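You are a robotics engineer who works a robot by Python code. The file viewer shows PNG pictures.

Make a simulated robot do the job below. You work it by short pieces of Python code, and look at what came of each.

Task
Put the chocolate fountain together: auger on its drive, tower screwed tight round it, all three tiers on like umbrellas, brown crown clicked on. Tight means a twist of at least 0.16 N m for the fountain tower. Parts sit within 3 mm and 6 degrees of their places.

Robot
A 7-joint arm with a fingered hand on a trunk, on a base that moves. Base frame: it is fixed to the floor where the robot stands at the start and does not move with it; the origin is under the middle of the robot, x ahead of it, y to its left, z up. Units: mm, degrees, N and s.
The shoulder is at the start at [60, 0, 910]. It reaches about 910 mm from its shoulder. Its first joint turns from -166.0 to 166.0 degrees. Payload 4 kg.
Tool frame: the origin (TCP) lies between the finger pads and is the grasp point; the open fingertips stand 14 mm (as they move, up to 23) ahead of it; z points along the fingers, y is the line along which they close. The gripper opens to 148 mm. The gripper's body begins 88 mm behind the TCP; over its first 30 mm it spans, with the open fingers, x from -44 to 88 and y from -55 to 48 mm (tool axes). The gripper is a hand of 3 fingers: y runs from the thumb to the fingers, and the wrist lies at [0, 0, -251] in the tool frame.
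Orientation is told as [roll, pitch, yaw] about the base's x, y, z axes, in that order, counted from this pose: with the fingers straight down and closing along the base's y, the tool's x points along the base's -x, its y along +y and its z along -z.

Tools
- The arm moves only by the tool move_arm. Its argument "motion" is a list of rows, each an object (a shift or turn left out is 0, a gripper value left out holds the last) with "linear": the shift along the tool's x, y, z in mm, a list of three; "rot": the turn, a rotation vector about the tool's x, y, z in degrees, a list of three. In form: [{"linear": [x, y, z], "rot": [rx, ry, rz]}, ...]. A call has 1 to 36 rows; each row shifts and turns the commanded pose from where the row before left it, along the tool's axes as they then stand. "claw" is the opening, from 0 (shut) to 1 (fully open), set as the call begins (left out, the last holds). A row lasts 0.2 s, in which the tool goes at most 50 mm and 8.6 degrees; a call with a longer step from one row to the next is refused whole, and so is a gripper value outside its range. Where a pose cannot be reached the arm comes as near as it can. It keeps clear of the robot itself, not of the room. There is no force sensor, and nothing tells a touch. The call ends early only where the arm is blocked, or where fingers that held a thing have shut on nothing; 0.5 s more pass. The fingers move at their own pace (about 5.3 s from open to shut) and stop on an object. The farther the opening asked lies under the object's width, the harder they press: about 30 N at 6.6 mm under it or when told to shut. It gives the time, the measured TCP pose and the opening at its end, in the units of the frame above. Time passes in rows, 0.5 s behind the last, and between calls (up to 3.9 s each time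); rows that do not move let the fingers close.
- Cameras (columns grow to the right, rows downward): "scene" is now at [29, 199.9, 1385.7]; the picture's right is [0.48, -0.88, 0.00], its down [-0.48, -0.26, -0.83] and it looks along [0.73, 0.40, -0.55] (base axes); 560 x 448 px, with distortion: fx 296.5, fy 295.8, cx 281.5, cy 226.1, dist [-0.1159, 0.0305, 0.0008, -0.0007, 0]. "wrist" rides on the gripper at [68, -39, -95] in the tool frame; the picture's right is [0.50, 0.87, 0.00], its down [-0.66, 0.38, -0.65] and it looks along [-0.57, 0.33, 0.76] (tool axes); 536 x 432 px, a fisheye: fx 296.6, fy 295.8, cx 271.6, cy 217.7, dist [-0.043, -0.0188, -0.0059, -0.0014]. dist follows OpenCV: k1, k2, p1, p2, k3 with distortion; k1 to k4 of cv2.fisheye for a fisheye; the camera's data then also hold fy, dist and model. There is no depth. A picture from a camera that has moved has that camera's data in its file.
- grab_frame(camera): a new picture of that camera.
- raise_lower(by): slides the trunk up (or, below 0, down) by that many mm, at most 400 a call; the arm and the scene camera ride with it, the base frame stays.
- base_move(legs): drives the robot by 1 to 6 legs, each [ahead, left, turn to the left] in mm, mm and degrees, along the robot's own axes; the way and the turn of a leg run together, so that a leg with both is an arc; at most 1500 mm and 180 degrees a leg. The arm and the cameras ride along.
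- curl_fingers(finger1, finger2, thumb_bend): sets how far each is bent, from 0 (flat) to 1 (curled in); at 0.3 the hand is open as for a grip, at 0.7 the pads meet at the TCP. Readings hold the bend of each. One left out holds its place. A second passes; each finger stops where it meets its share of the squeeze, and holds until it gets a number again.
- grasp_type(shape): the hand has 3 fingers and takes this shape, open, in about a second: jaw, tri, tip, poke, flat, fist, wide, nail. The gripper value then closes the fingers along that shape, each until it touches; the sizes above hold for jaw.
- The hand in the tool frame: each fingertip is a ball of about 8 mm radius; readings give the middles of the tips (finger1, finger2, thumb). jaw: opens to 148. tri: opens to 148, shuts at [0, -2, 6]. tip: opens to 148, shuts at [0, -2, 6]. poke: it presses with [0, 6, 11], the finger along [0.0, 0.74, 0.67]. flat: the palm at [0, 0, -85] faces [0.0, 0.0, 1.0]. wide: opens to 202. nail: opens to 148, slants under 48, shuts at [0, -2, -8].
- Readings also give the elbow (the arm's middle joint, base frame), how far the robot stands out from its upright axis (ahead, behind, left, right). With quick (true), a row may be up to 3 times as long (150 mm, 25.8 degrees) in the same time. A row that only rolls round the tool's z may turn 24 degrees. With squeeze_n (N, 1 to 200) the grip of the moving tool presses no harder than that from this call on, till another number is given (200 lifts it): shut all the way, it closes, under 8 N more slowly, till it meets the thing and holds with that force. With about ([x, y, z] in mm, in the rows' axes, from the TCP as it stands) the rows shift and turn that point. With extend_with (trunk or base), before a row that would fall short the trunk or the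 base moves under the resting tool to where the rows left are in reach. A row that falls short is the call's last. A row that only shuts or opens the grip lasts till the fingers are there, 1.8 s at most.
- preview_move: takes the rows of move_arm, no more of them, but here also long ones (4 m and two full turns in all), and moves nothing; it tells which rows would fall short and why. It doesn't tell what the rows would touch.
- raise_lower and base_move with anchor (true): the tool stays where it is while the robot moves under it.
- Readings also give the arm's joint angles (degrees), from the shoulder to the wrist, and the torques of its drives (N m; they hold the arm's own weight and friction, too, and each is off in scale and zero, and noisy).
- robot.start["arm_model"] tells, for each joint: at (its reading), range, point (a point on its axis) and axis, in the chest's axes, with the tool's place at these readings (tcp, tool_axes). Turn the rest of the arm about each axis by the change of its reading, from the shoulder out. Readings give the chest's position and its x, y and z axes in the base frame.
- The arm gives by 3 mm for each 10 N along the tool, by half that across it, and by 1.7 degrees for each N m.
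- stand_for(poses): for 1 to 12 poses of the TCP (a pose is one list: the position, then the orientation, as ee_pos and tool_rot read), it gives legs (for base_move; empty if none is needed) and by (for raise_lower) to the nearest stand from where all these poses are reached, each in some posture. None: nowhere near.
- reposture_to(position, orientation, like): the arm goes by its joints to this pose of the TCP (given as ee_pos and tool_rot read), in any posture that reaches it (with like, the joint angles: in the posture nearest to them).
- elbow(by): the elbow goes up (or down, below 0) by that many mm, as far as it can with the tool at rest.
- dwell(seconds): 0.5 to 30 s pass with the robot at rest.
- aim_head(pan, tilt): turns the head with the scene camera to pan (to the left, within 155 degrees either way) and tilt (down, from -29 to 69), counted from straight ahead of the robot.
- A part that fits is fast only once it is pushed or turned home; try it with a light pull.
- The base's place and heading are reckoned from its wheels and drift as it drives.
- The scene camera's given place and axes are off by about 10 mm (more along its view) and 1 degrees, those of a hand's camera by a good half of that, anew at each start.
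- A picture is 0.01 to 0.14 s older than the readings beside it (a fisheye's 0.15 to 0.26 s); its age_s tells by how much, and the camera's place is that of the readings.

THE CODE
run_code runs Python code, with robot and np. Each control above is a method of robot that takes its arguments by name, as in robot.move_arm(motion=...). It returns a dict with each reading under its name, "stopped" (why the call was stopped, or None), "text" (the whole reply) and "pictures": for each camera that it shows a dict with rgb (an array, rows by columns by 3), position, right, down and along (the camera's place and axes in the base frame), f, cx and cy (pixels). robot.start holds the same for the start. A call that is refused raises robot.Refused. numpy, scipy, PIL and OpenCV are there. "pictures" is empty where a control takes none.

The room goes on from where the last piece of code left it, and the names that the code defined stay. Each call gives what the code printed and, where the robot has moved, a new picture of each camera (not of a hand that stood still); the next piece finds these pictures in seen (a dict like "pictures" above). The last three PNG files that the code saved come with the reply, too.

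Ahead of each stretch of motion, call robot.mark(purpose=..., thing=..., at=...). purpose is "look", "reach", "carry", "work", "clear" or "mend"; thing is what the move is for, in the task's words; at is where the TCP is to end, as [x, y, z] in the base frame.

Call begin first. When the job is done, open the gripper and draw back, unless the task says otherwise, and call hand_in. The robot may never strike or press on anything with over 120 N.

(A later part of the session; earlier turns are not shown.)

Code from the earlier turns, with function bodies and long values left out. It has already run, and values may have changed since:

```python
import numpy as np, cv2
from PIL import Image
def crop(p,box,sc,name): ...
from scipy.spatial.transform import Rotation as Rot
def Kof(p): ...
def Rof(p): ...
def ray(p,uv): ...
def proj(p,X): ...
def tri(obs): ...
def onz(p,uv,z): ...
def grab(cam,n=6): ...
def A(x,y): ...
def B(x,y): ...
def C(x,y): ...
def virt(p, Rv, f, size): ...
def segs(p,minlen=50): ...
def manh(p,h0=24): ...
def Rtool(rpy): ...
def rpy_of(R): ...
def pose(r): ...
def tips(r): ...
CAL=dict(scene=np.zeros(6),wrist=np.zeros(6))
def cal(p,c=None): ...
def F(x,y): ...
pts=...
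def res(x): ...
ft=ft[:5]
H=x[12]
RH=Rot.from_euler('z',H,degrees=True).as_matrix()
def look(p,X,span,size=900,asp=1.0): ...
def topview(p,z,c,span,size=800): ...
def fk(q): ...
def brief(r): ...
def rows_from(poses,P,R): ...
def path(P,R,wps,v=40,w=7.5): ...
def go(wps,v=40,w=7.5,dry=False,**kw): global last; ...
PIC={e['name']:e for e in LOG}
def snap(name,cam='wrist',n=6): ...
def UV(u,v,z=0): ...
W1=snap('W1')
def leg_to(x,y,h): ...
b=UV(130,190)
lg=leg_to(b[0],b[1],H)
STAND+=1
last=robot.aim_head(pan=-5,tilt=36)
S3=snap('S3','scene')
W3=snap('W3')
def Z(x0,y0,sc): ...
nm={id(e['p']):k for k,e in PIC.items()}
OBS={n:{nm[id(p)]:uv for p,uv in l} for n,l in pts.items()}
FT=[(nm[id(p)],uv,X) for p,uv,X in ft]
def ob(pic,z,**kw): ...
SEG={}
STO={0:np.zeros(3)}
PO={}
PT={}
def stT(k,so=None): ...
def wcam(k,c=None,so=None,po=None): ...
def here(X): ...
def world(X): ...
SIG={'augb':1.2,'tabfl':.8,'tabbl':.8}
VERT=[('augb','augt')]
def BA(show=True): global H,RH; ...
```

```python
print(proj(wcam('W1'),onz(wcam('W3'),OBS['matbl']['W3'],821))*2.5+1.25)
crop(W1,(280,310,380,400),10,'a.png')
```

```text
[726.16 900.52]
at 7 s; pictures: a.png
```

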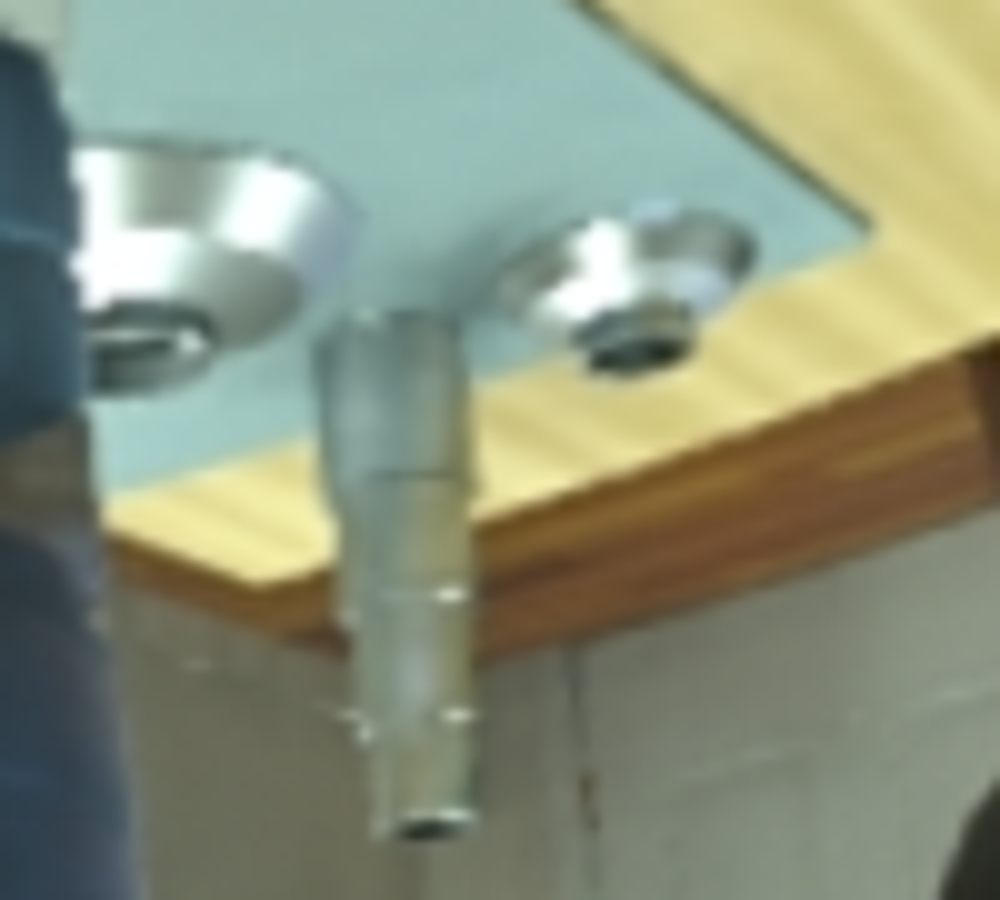

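```python
ob('W1',Z(280,310,10),matbl=(100,498),tabbl=(260,585),matfl=(872,234),towt=(426,828),small=(635,354));SIG['matbl']=.9
BA()
print('robot uv',world(np.r_[last['robot x, y, heading'][:2],0])@RH)
print('table edge',onz(wcam('W3'),F(900,130),815)@RH)
for z in (100,150,200): print('low shelf',z,onz(wcam('S1'),F(600,872),z)@RH,onz(wcam('W1'),F(700,157),z)@RH)
for z in (440,470,500): print('mid shelf',z,onz(wcam('S3'),F(600,1057),z)@RH,onz(wcam('W0'),F(700,200),z)@RH)
```

```text
scene [-1.13 -0.98 -0.4  -7.62  1.02 -5.38] [0.08 0.15 0.12 1.36 0.85 1.39]
wrist [ -0.27   0.5    0.08   0.08  -3.31 -11.2 ] [0.06 0.13 0.14 1.75 1.15 1.21]
H 24.89 {0: array([0., 0., 0.]), 1: array([ 1.34, -1.23,  0.04])}
pin [753.89 304.39 921.6 ] [811.98 -41.16 921.6 ] [3.55 1.82 2.52] S0:0.4 W0:0.6 S1:0.4 W1:0.5
matfr [541.66 428.43 829.33] [671.66 160.67 829.33] [2.61 1.83 2.92] S0:0.5 W0:0.7 S1:0.6 W3:0.4 S3:0.2
matbr [841.49 560.01 829.69] [999.03 153.85 829.69] [4.38 2.78 2.96] S0:0.4 W0:0.7 S1:0.3 W3:0.1 S3:0.4
matfl [343.72 883.45 829.31] [683.61 656.75 829.31] [2.96 4.29 2.95] S0:0.1 W0:0.4 W1:0.2 S3:0.3
crown [581.52 520.7  846.93] [746.65 227.6  846.93] [2.97 2.32 2.91] S0:0.2 W0:0.2 S1:0.1 W3:0.2 S3:0.1
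augb [763.72 580.08 829.65] [936.93 204.79 829.65] [3.88 2.77 2.95] S0:0.2 W0:0.9 S1:0.9 W1:1.3 W3:0.8 S3:0.6
augt [ 763.66  580.1  1007.59] [ 936.87  204.83 1007.59] [3.88 2.76 2.08] S0:0.0 W0:0.8 S1:0.3 W1:0.4 W3:0.1
towt [ 513.6   892.13 1015.79] [ 841.36  593.12 1015.79] [3.46 4.39 2.13] S0:0.1 W0:0.3 W1:0.3 W3:0.1 S3:0.1
small [429.52 866.13 863.67] [754.15 604.92 863.67] [3.12 4.27 2.94] S0:0.1 W0:0.4 W1:0.3 W3:0.1 S3:0.2
o1 [536.26  61.87 506.59] [ 512.49 -169.57  506.59] [3.07 1.34 6.09] S0:0.2 W0:0.2 S1:0.5
o2 [562.36   8.16 505.23] [ 513.57 -229.27  505.23] [3.31 1.57 6.25] S0:0.1 W0:0.0 S1:0.1
mid [650.47 646.7  868.04] [862.23 312.88 868.04] [3.75 3.25 3.29] W3:0.2 S3:0.1 S0:0.4
large [584.41 786.1  874.72] [860.97 467.13 874.72] [3.64 4.   3.14] W3:0.1 S3:0.4 S0:0.2
matbl [ 643.13 1017.    829.5 ] [1011.42  651.88  829.5 ] [4.81 6.66 2.97] W3:0.3 W1:0.5
tabbl [ 603.97 1173.1   819.52] [1041.59  809.96  819.52] [5.29 8.5  4.78] W3:0.2 S0:0.4 S3:0.2 W1:0.3
tabfl [ 63.63 914.11 819.89] [442.43 802.43 819.89] [2.85 5.75 4.48] S0:0.5 S3:0.4 W3:1.2
robot uv [125.62 178.67   0.  ]
table edge [442.57 208.62 815.  ]
low shelf 100 [474.98  33.34 100.  ] [477.62 -44.9  100.  ]
low shelf 150 [459.23  36.59 150.  ] [472.61 -52.98 150.  ]
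low shelf 200 [443.47  39.84 200.  ] [467.6  -61.07 200.  ]
mid shelf 440 [479.06 432.97 440.  ] [ 478.38 -108.91  440.  ]
mid shelf 470 [469.01 429.7  470.  ] [ 471.01 -110.66  470.  ]
mid shelf 500 [458.95 426.43 500.  ] [ 463.63 -112.41  500.  ]
at 7 s; pictures: none, as the robot has not moved
```

```python
robot.mark(purpose='reach',thing='auger',at=list(here(PT['augt'])+[0,0,55]))
last=robot.base_move(legs=[[62,0,0]]);STAND+=1;brief(last)
S4=snap('S4','scene');W4=snap('W4')
last=robot.raise_lower(by=243,anchor=True);brief(last);print(last['text'])
S5=snap('S5','scene');W5=snap('W5')
STO[2]=STO[1].copy()
def Rt(tilt,yaw,az=None):
    az=H if az is None else az
    ax=np.array([np.sin(np.radians(az)),-np.cos(np.radians(az)),0])
    return Rot.from_rotvec(ax*np.radians(tilt)).as_matrix()@Rtool([0,0,yaw])
Rg=Rt(11,70);print(Rg[:,2])
Pg=here(PT['augt'])+[0,0,-4]-6*Rg[:,2]
go([(Pg-55*Rg[:,2],Rg),(Pg,Rg)],dry=True)
```

```text
{'stopped': None, 'time': 7.5, 'ee_pos': [495.4, 457.2, 1149.2], 'tool_rot': [-0.2, -0.2, 69.1], 'gripper_width': 66.3, 'bend': [0.52, 0.52, 0.52], 'fingertips': [[36.5, 20.2, 6.5], [-35.5, 20.5, 6.1], [-0.2, -41.2, 6.1]], 'joint angles': [-3.7, 13.6, 0.5, 50.7, -0.2, 115.3, -130.5], 'joint torques': [0.21, -11.89, -0.34, -5.69, -0.02, 0.17, 0.02], 'robot x, y, heading': [95.7, 243.9, 24.4], 'chest position': [94.9, 243.4, 909.1], 'stands out': [513.0, 346.0, 327.0, 301.0]}
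{'stopped': None, 'time': 11.6, 'ee_pos': [494.3, 455.9, 1150.8], 'tool_rot': [-0.3, -0.2, 69.1], 'gripper_width': 66.4, 'bend': [0.52, 0.52, 0.52], 'fingertips': [[36.5, 20.2, 6.5], [-35.5, 20.5, 6.1], [-0.2, -41.2, 6.1]], 'joint angles': [-4.0, 6.7, 0.1, 104.3, -0.1, 68.6, -130.5], 'joint torques': [0.17, -10.16, -0.31, -6.2, -0.03, 0.05, 0.0], 'robot x, y, heading': [95.8, 243.9, 24.4], 'chest position': [94.6, 245.1, 1152.0], 'stands out': [512.0, 346.0, 327.0, 301.0]}
time: 11.6
ee_pos: [494.3, 455.9, 1150.8]
tool_rot: [-0.3, -0.2, 69.1]
gripper_width: 66.4
shape: jaw
bend: [0.52, 0.52, 0.52]
fingertips: [[36.5, 20.2, 6.5], [-35.5, 20.5, 6.1], [-0.2, -41.2, 6.1]]
joint angles: [-4.0, 6.7, 0.1, 104.3, -0.1, 68.6, -130.5]
joint torques: [0.17, -10.16, -0.31, -6.2, -0.03, 0.05, 0.0]
elbow: [215.9, 304.9, 1480.0]
trunk travel left (down, up): [-587.0, 3.0]
robot x, y, heading: [95.8, 243.9, 24.4]
stands out: [512.0, 346.0, 327.0, 301.0]
chest position: [94.6, 245.1, 1152.0]
chest axes: [[0.91, 0.4147, -0.0001], [-0.4147, 0.91, -0.0001], [0.0, 0.0001, 1.0]]
head pan, tilt: [-4.9, 35.9]
[ 0.17  0.08 -0.98]
12 every row is in reach
fingertips at the last pose, as now bent (base frame): [[731.0, 554.0, 995.0], [755.0, 622.0, 1005.0], [800.0, 567.0, 1008.0]]
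at 12 s; pictures: scene, wrist
```

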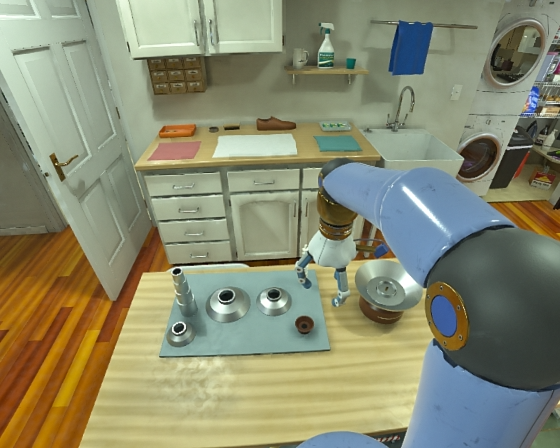

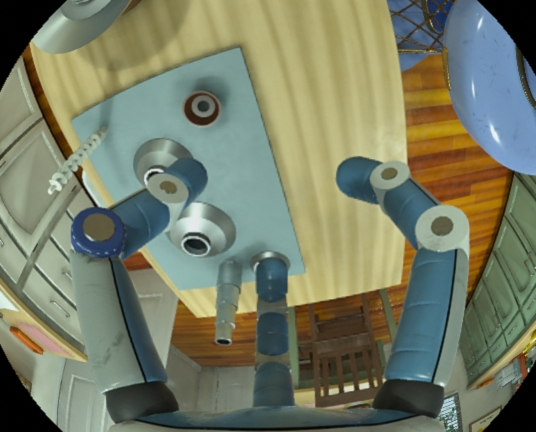

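```python
robot.mark(purpose='reach',thing='auger',at=list(Pg-50*Rg[:,2]))
go([(Pg-50*Rg[:,2],Rg)],claw=0.22)
S6=snap('S6','scene');W6=snap('W6')
crop(W6,(0,0,536,432),2.5,'a.png');crop(W5,(30,30,330,360),4,'b.png');crop(S5,(150,245,430,365),5.5,'c.png')
```

```text
{'stopped': None, 'time': 13.9, 'ee_pos': [752.2, 575.9, 1059.1], 'tool_rot': [-7.7, -7.6, 70.5], 'gripper_width': 31.7, 'bend': [0.61, 0.61, 0.61], 'fingertips': [[20.8, 11.8, 6.8], [-22.1, 11.4, 5.1], [0.8, -24.5, 5.7]], 'joint angles': [-2.1, 58.1, 1.6, 37.6, -1.8, 73.6, -132.3], 'joint torques': [0.42, -21.46, -0.19, -5.86, -0.05, -0.27, 0.01], 'robot x, y, heading': [95.8, 243.9, 24.4], 'chest position': [94.5, 245.1, 1151.9], 'stands out': [783.0, 346.0, 327.0, 301.0]}
at 14 s; pictures: scene, wrist, a.png, b.png, c.png
```

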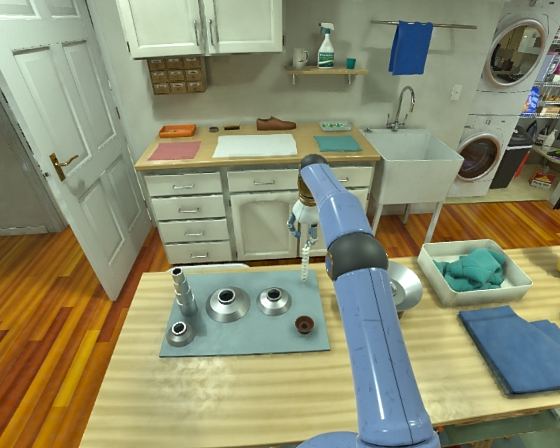

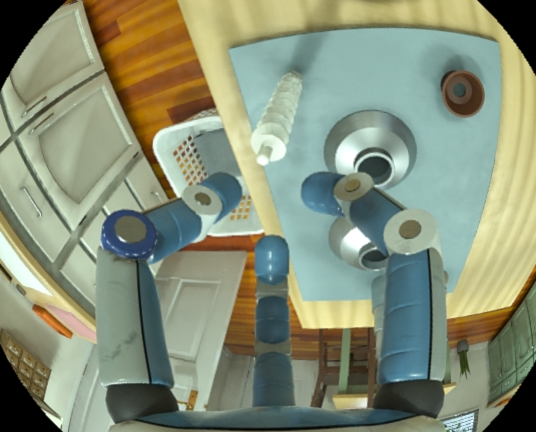

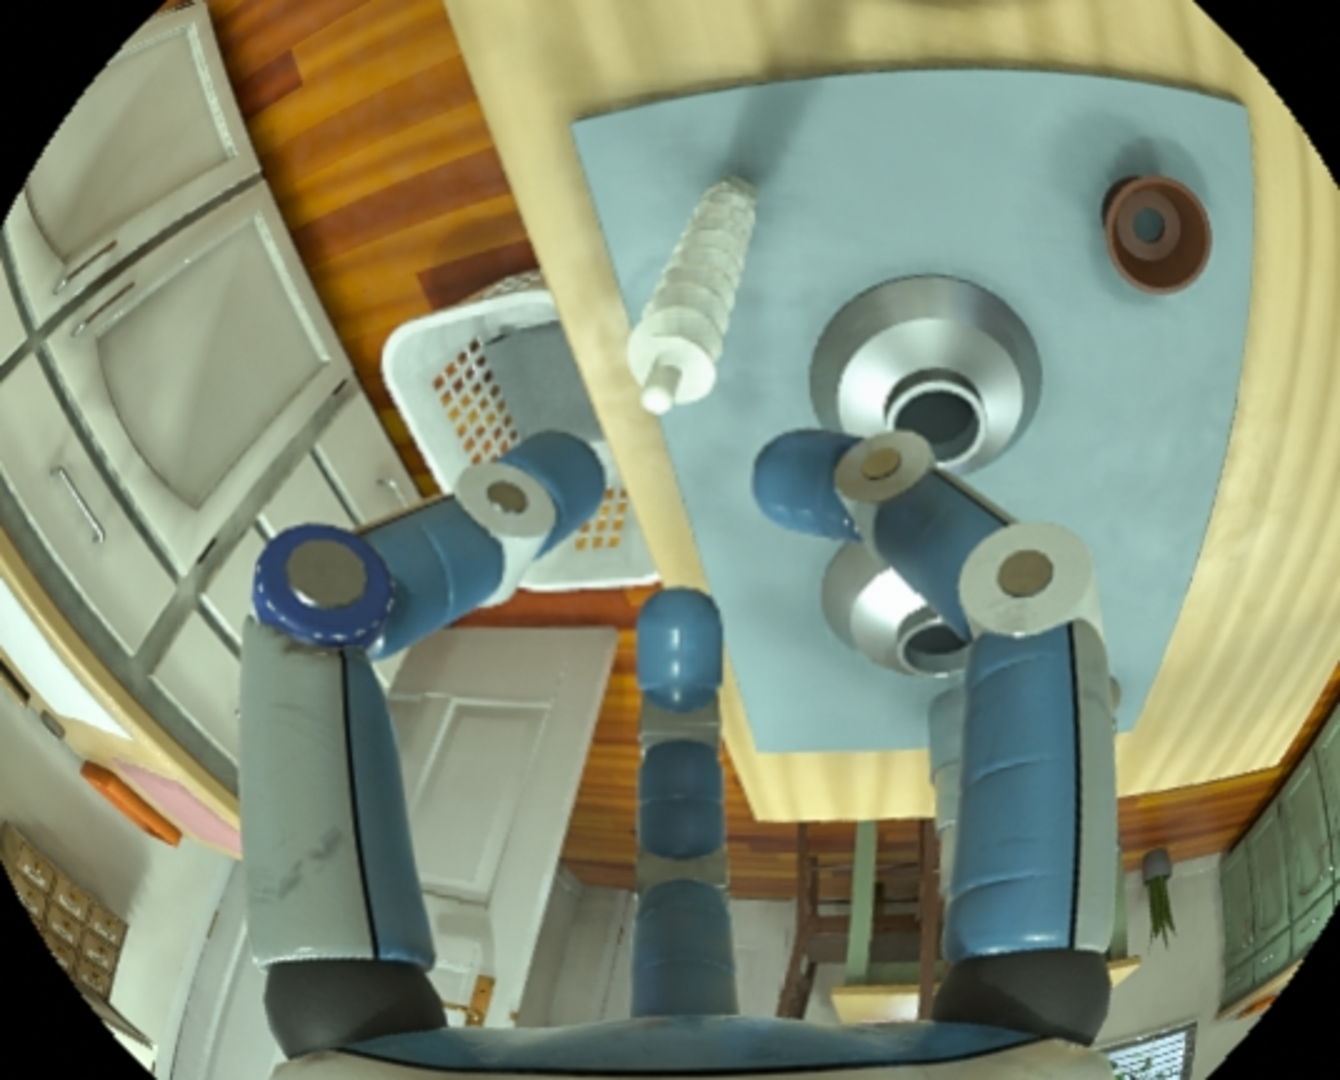

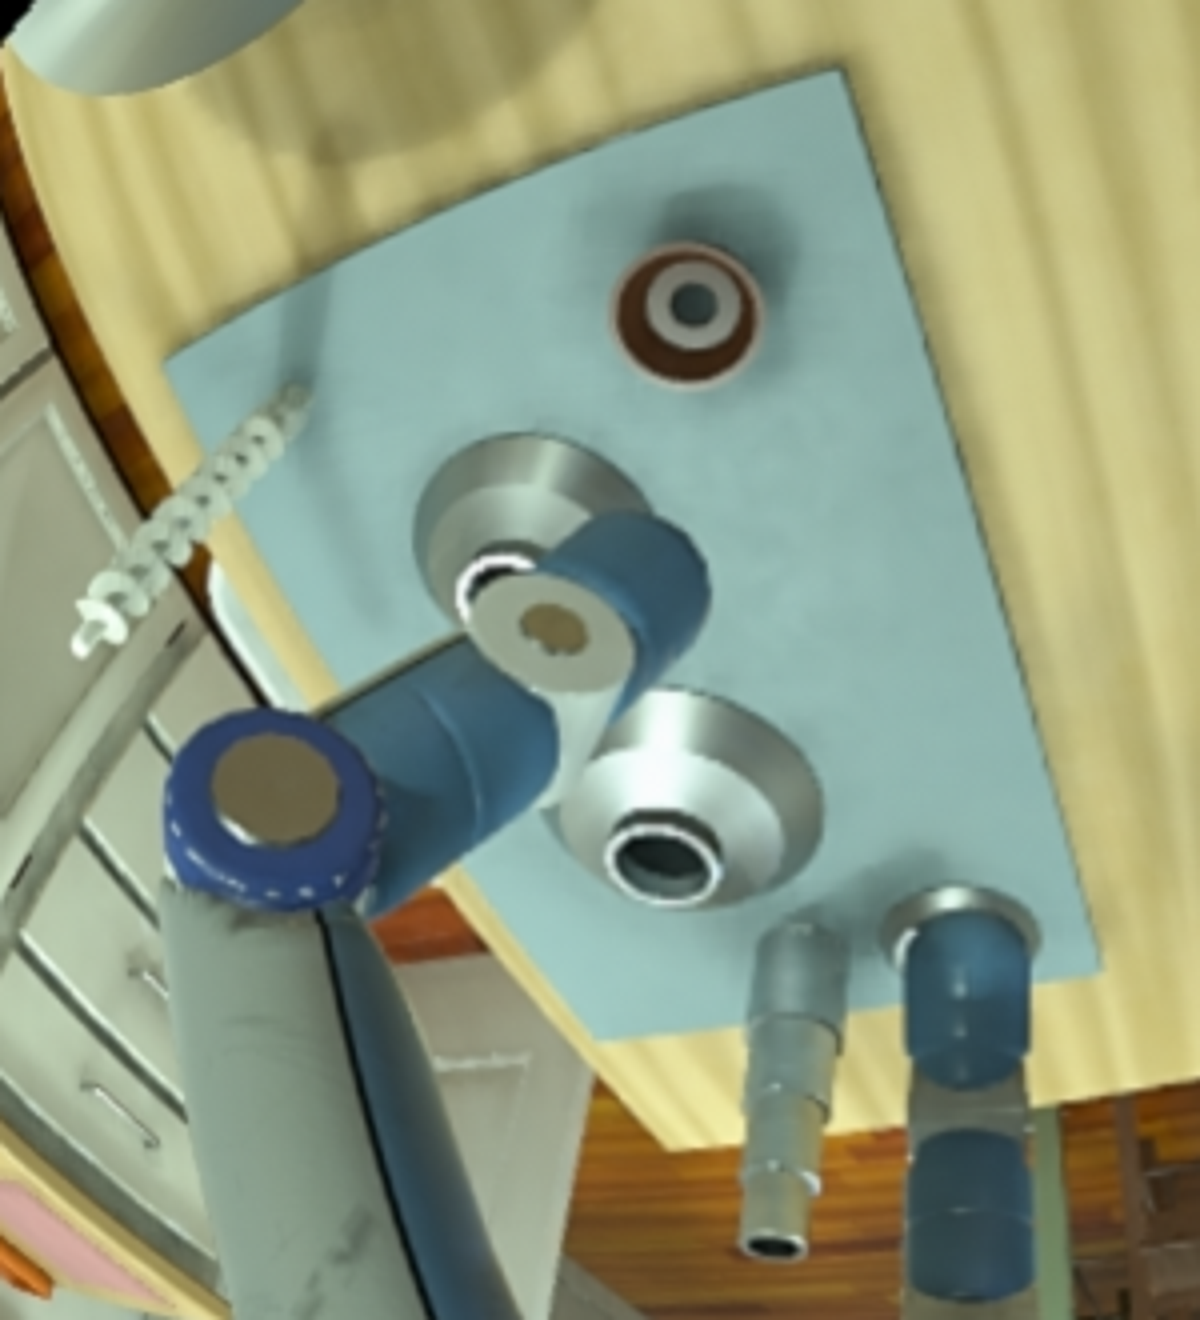

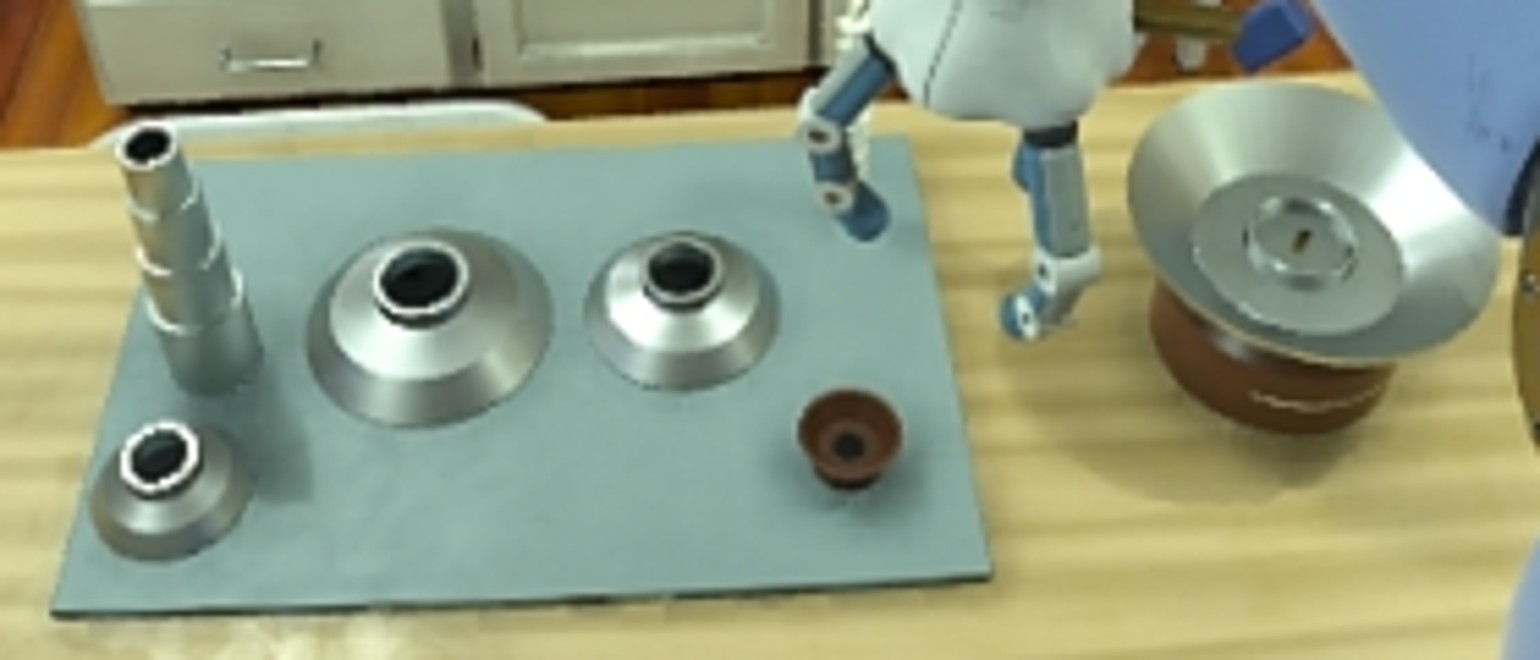

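```python
ob('W5',Z(30,30,4),matfr=(840,71),matbr=(163,362),matfl=(1101,974),matbl=(597,1041),tabbl=(668,1152),crown=(692,304),augt=(79,651),augb=(298,396),large=(664,865),towt=(774,1246))
ob('S5',Z(150,245,5.5),matfr=(990,573),matbr=(908,137),matfl=(51,610),crown=(849,446),mid=(682,269),large=(421,279),small=(161,458),towt=(147,146),pin=(1305,232))
ob('W6',F,matbr=(571,124),matfr=(1246,105),matbl=(757,752),tabbl=(757,821),crown=(1148,224),augt=(657,400),augb=(738,193),mid=(938,424),matfl=(1131,733))
BA()
def enh(p,box,sc,lo=None,hi=None):
    a=p['rgb'][box[1]:box[3],box[0]:box[2]].astype(np.float32)
    a=cv2.resize(a,None,fx=sc,fy=sc,interpolation=cv2.INTER_LANCZOS4)
    lo=np.percentile(a,.5) if lo is None else lo;hi=np.percentile(a,99.8) if hi is None else hi
    return np.clip((a-lo)/(hi-lo)*255,0,255).astype(np.uint8)
W6=snap('W6',n=16)
Image.fromarray(enh(W6,(235,60,325,175),10)).save('a.png')
Image.fromarray(np.hstack([enh(W5,(40,115,120,205),10),enh(W3,(20,128,100,218),10)])).save('b.png')
Image.fromarray(enh(S6,(270,190,340,295),10)).save('c.png')
```

```text
scene [-1.15 -0.83 -0.28 -9.13  0.58 -5.66] [0.07 0.11 0.08 1.08 0.79 1.18]
wrist [ -0.24   0.42   0.26  -0.42  -3.51 -11.38] [0.05 0.09 0.1  1.3  1.04 1.08]
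H 24.72 {0: array([0., 0., 0.]), 1: array([ 2.14, -0.7 ,  0.04]), 2: array([ 1.03, -0.23, -0.06])}
pin [756.03 303.64 920.59] [813.73 -40.28 920.59] [2.26 1.43 1.86] S0:0.4 W0:0.5 S1:0.4 W1:0.5 S5:0.2
matfr [543.15 428.79 828.38] [672.67 162.41 828.38] [1.54 1.23 1.77] S0:0.5 W0:0.9 S1:0.5 W3:0.2 S3:0.3 W5:0.7 S5:0.3 W6:0.3
matbr [844.43 559.14 828.49] [1000.86  154.84  828.49] [2.23 1.79 1.83] S0:0.3 W0:0.8 S1:0.2 W3:0.2 S3:0.4 W5:0.4 S5:0.2 W6:0.2
matfl [346.8  887.21 828.27] [685.99 660.93 828.27] [1.97 2.2  1.82] S0:0.4 W0:0.5 W1:0.3 S3:0.6 W5:0.3 S5:0.2 W6:1.2
crown [584.67 521.38 844.29] [749.11 229.16 844.29] [1.66 1.4  1.71] S0:0.0 W0:0.6 S1:0.3 W3:0.3 S3:0.2 W5:0.3 S5:0.1 W6:0.3
augb [765.47 578.81 828.61] [937.36 205.73 828.61] [2.   1.74 1.84] S0:0.2 W0:1.1 S1:1.1 W1:1.5 W3:1.0 S3:0.7 W5:1.4 W6:0.7
augt [ 765.42  578.86 1007.63] [ 937.33  205.8  1007.63] [1.98 1.72 1.45] S0:0.2 W0:0.6 S1:0.4 W1:0.5 W3:0.1 W5:0.6 W6:0.2
towt [ 516.84  893.7  1014.79] [ 843.16  595.73 1014.79] [2.13 2.48 1.57] S0:0.2 W0:0.2 W1:0.4 W3:0.2 S3:0.0 W5:0.3 S5:0.1
small [432.17 867.11 862.95] [755.14 606.97 862.95] [2.04 2.46 2.04] S0:0.2 W0:0.4 W1:0.4 W3:0.0 S3:0.2 S5:0.4
o1 [536.54  61.04 504.92] [ 512.91 -168.89  504.92] [2.53 1.13 4.81] S0:0.2 W0:0.2 S1:0.5
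o2 [562.48   7.14 503.65] [ 513.94 -228.7   503.65] [2.74 1.25 4.98] S0:0.1 W0:0.0 S1:0.1
mid [651.98 646.46 868.48] [862.55 314.63 868.48] [1.89 1.73 1.75] W3:0.6 S3:0.2 S0:0.2 S5:0.2 W6:0.2
large [587.14 786.81 873.58] [862.34 469.24 873.58] [2.14 2.34 2.11] W3:0.2 S3:0.2 S0:0.3 W5:0.3 S5:0.1
matbl [ 647.92 1018.53  828.41] [1014.43  654.32  828.41] [2.72 3.61 1.85] W3:0.1 W1:0.7 W5:0.4 W6:0.4
tabbl [ 608.49 1175.22  818.47] [1044.13  813.14  818.47] [2.93 4.77 2.87] W3:0.2 S0:0.5 S3:0.2 W1:0.3 W5:0.2 W6:0.2
tabfl [ 65.64 917.17 818.9 ] [443.12 805.7  818.9 ] [2.23 4.29 3.81] S0:0.5 S3:0.3 W3:1.1
at 14 s; pictures: a.png, b.png, c.png
```

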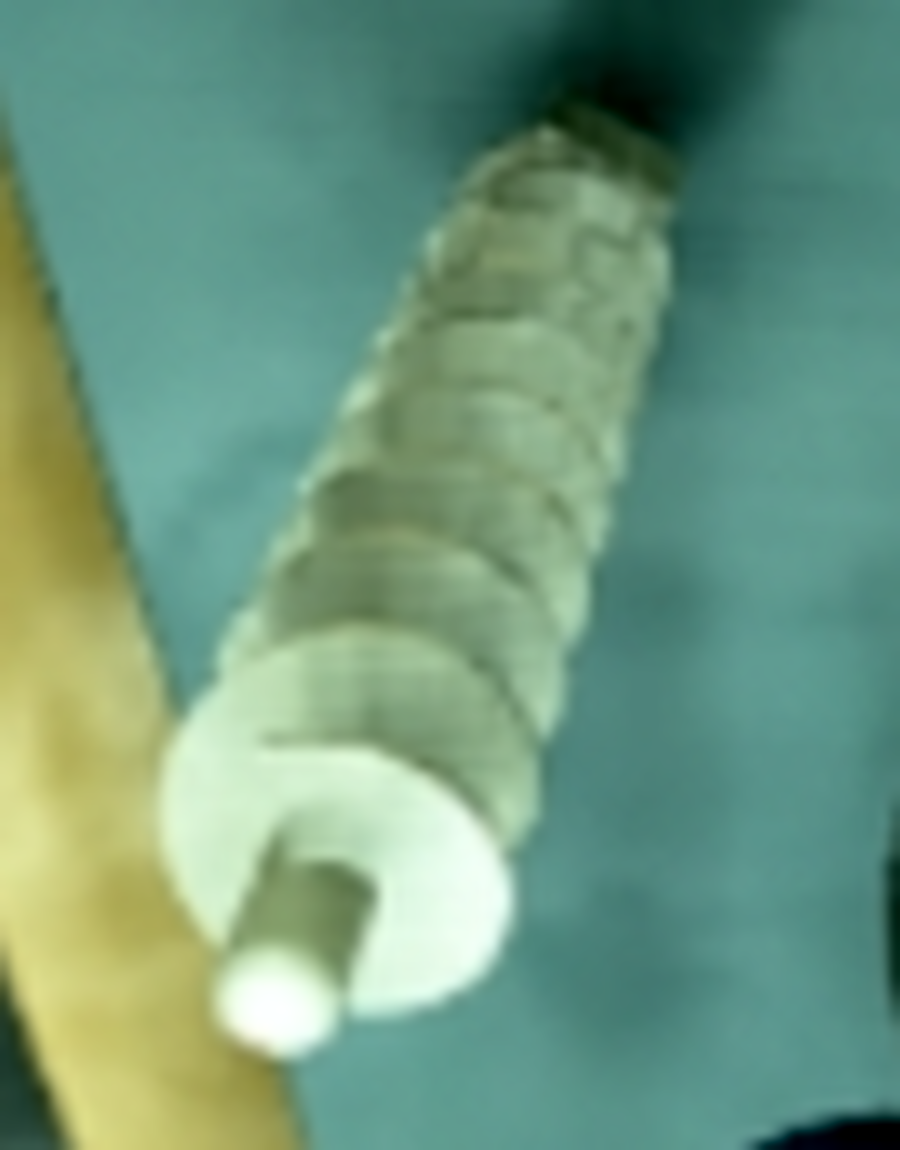

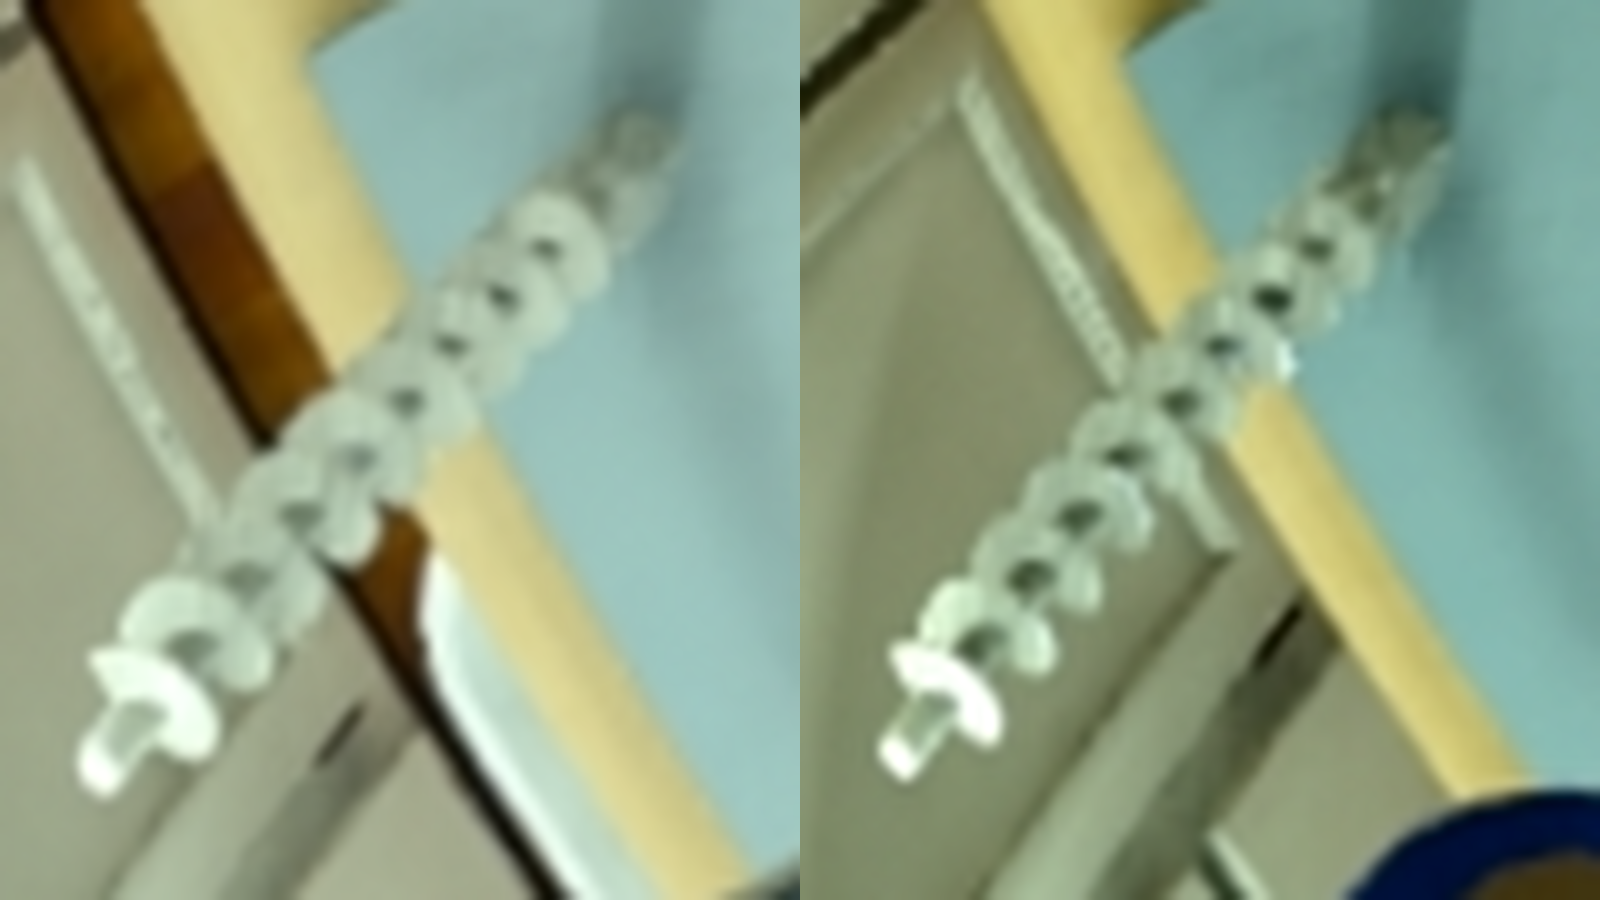

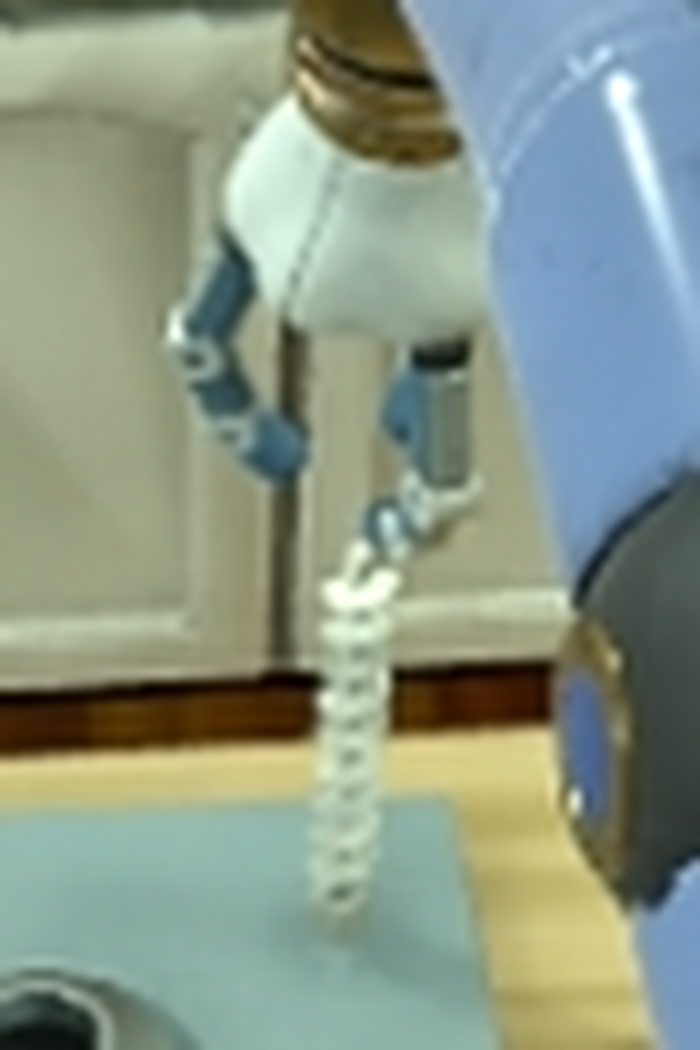

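```python
def circ(c,r,R=np.eye(3),n=72):
    t=np.linspace(0,2*np.pi,n+1);return np.array(c,float)+r*np.c_[np.cos(t),np.sin(t),0*t]@R.T
def ball(p,c,r):
    a=c-p['position'];a/=np.linalg.norm(a);u=np.cross(a,[.3,.5,.1]);u/=np.linalg.norm(u);return circ(c,r,np.array([u,np.cross(a,u),a]).T)
def over(p,box,sc,curves,lo=None,hi=None):
    im=enh(p,box,sc,lo,hi).copy();cols=[(255,0,0),(0,0,255),(255,0,255),(255,128,0)]
    for i,c in enumerate(curves):
        col=cols[0]
        if isinstance(c,tuple): c,k=c;col=cols[k]
        uv=((proj(p,c)-box[:2]+.5)*sc-.5)*16
        cv2.polylines(im,[uv.round().astype(np.int32)],False,col,1,cv2.LINE_AA,4)
    return im
def save(n,*ims):
    h=max(i.shape[0] for i in ims);Image.fromarray(np.hstack([np.pad(i,((0,h-i.shape[0]),(0,4),(0,0))) for i in ims])).save(n)
w6=wcam('W6');z6=Z(235,60,10)
at=onz(w6,z6(277,1002),PT['augt'][2]);print(at,PT['augt'])
e1=onz(w6,z6(565,97),828.5);e2=onz(w6,z6(687,166),828.5);print(e1-at,e2-at,np.linalg.norm(e2-e1),np.degrees(np.arctan2(*(e2-e1)[[1,0]])))
print('cam az',np.degrees(np.arctan2(*(w6['position']-at)[[1,0]])))
def helix(top,z0,a0,pitch,r,turns,hand=1):
    t=np.linspace(0,turns,int(turns*40));a=np.radians(a0)-hand*2*np.pi*t
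    return top+np.c_[r*np.cos(a),r*np.sin(a),-z0-pitch*t]
# heights of flight edge points, taken on a cylinder of r=11
def oncyl(p,uv,c,r,near=True):
    d=ray(p,uv);o=(p['position']-c)[:2];a=d[:2]@d[:2];b=o@d[:2];q=b*b-a*(o@o-r*r)
    t=(-b+(-1 if near else 1)*np.sqrt(max(q,0)))/a;X=p['position']+t*d-c;return round(float(np.degrees(np.arctan2(X[1],X[0])))),round(float(X[2]),1)
for xy in [(270,745),(340,745),(420,772),(480,830),(370,622),(400,535),(420,462),(460,390),(490,320)]: print(xy,oncyl(w6,z6(*xy),at,11))
for xy in [(380,1015),(450,995),(200,920)]: print('far',xy,oncyl(w6,z6(*xy),at,11,False))
print('stub foot',oncyl(w6,z6(330,862),at,3.5))
cur=[circ(at,3.5),(helix(at,9,120,17,11,8),1)]
save('a.png',over(w6,(235,60,325,175),9,cur),over(wcam('W5'),(40,115,120,205),10,cur))
T=[world(t) for t in tips(last)]
save('b.png',over(w6,(190,140,370,300),6,[ball(w6,t,8) for t in T]))
```

```text
[ 765.45  578.89 1007.63] [ 765.42  578.86 1007.63]
[   5.08   -8.5  -179.13] [  -9.72   -3.58 -179.13] 15.591176926657004 161.6071815989518
cam az -98.14775616558512
(270, 745) (-66, -12.4)
(340, 745) (-88, -12.6)
(420, 772) (-115, -13.4)
(480, 830) (-145, -14.3)
(370, 622) (-82, -30.3)
(400, 535) (-80, -45.1)
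(420, 462) (-75, -59.3)
(460, 390) (-79, -75.4)
(490, 320) (-79, -93.2)
far (380, 1015) (118, -15.5)
far (450, 995) (149, -13.7)
far (200, 920) (45, -18.8)
stub foot (-99, -11.3)
at 14 s; pictures: a.png, b.png
```

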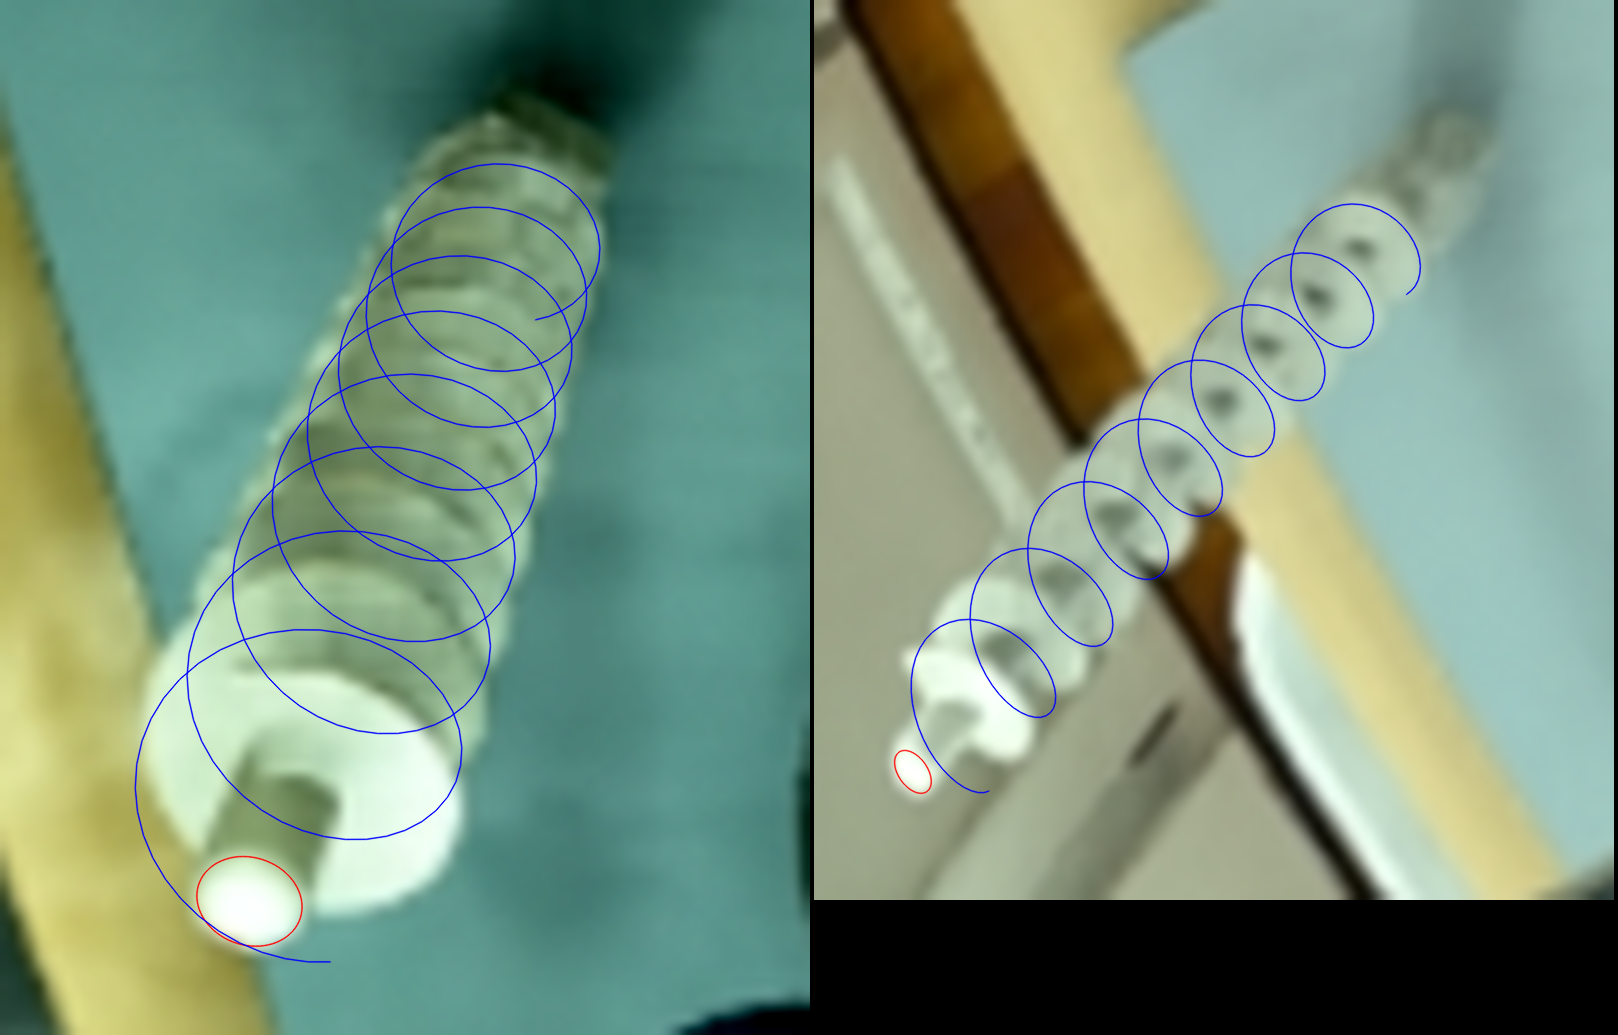

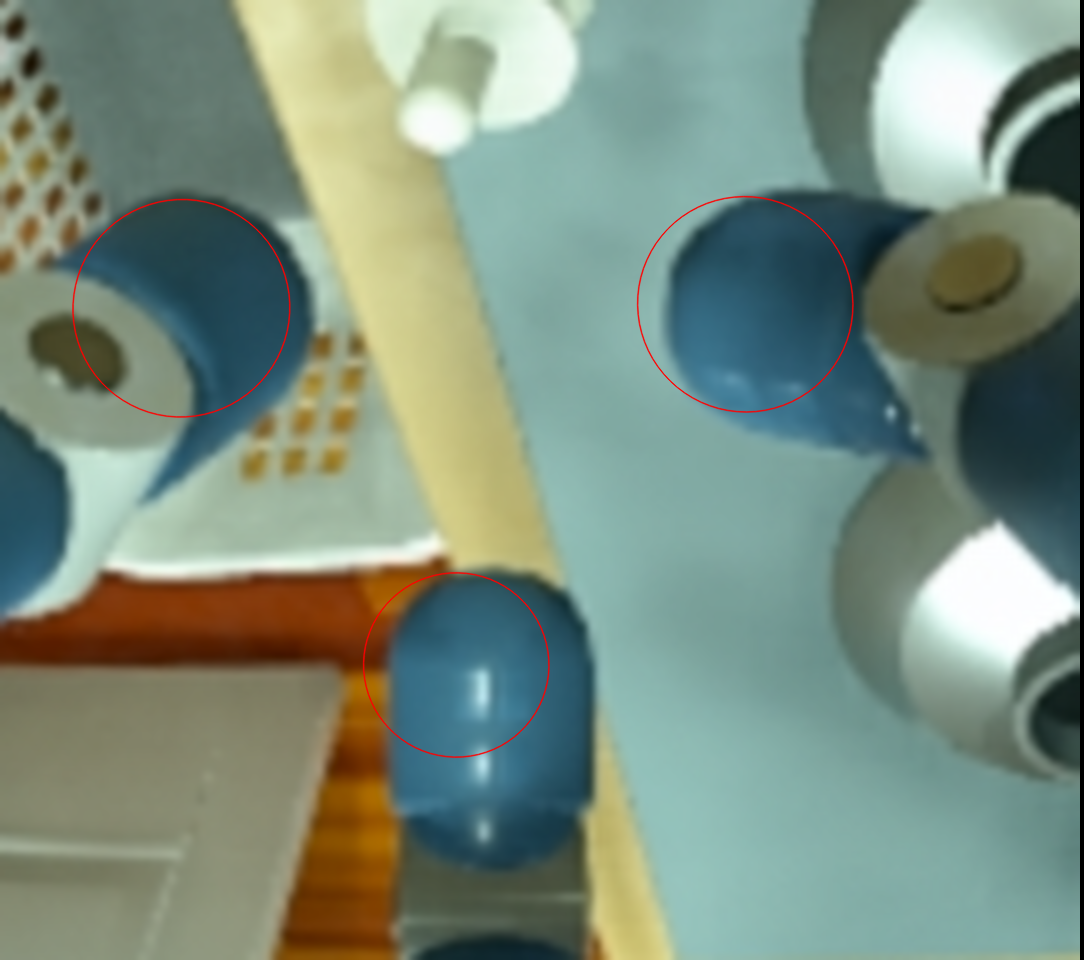

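```python
for k in PIC:
    if k[0]=='W':
        P,R=pose(PIC[k]['r']);p=PIC[k]['p'];print(k,R.T@(p['position']-P),np.degrees(Rot.from_matrix(R.T@Rof(p)).as_rotvec()))
def ntips(r):
    f=np.array(r['fingertips']);rr=r['gripper_width']/2+8.2;P,R=pose(r)
    return np.array([[.866*rr,.5*rr,6],[-.866*rr,.5*rr,6],[0,-rr,6]])@R.T+P
T=ntips(last);zz=Z(190,140,6)
FT+=[('W6',zz(781,305),T[0]),('W6',zz(491,668),T[1]),('W6',zz(197,305),T[2])]
ob('W6',z6,augt=(277,1002))
for k in ('W0','W1','S1','W5','W3'): OBS['augb'].pop(k,None)
BA(['augt','pin','crown','matbr']);print(PO['W6'])
w6=wcam('W6');at=onz(w6,z6(277,1002),PT['augt'][2])
cur=[circ(at,3.5),(helix(at,11.5,-55,16,11,8),1)]
save('a.png',over(w6,(235,60,325,175),9,cur),over(wcam('W5'),(40,115,120,205),10,cur))
save('b.png',over(cal(W6),(190,140,370,300),5,[ball(cal(W6),t,8) for t in T]),over(cal(W5),(150,140,410,300),4,[ball(cal(W5),t,8) for t in ntips(PIC['W5']['r'])]))
```

```text
W0 [ 68.76 -37.34 -93.93] [-37.07 -21.35  57.41]
W1 [ 68.14 -38.16 -93.14] [-36.97 -21.28  57.24]
W3 [ 67.93 -38.83 -94.45] [-37.05 -21.32  57.36]
W4 [ 69.21 -38.55 -94.51] [-36.98 -21.33  57.38]
W5 [ 67.7  -37.92 -92.74] [-36.98 -21.4   57.26]
W6 [ 68.22 -38.4  -92.77] [-37.06 -21.3   57.45]
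scene [-1.14 -0.89 -0.32 -8.92  0.72 -4.98] [0.06 0.1  0.08 1.07 0.77 1.12]
wrist [-0.24  0.45  0.21 -2.09 -3.57 -9.45] [0.05 0.08 0.09 0.48 0.43 0.87]
H 24.77 {0: array([0., 0., 0.]), 1: array([ 2.15, -1.35,  0.02]), 2: array([ 1.11, -0.91, -0.08])}
pin [757.83 304.22 919.16] [815.57 -41.33 919.16] [1.7  1.38 1.39] S0:0.4 W0:0.5 S1:0.4 W1:0.5 S5:0.2
matbr [846.64 560.52 826.35] [1003.59  154.17  826.35] [1.51 1.71 1.26] S0:0.4 W0:0.8 S1:0.2 W3:0.3 S3:0.5 W5:0.4 S5:0.2 W6:0.1
crown [586.3  522.4  842.37] [751.25 228.65 842.37] [1.18 1.36 1.15] S0:0.0 W0:0.5 S1:0.3 W3:0.3 S3:0.1 W5:0.2 S5:0.1 W6:0.3
augt [ 767.25  580.28 1006.03] [ 939.8   205.38 1006.03] [1.31 1.63 0.98] S0:0.1 W0:0.5 S1:0.4 W1:0.5 W3:0.1 W5:0.5 W6:0.1
[0.06 0.07 0.03 0.16 0.05 0.44]
at 14 s; pictures: a.png, b.png
```

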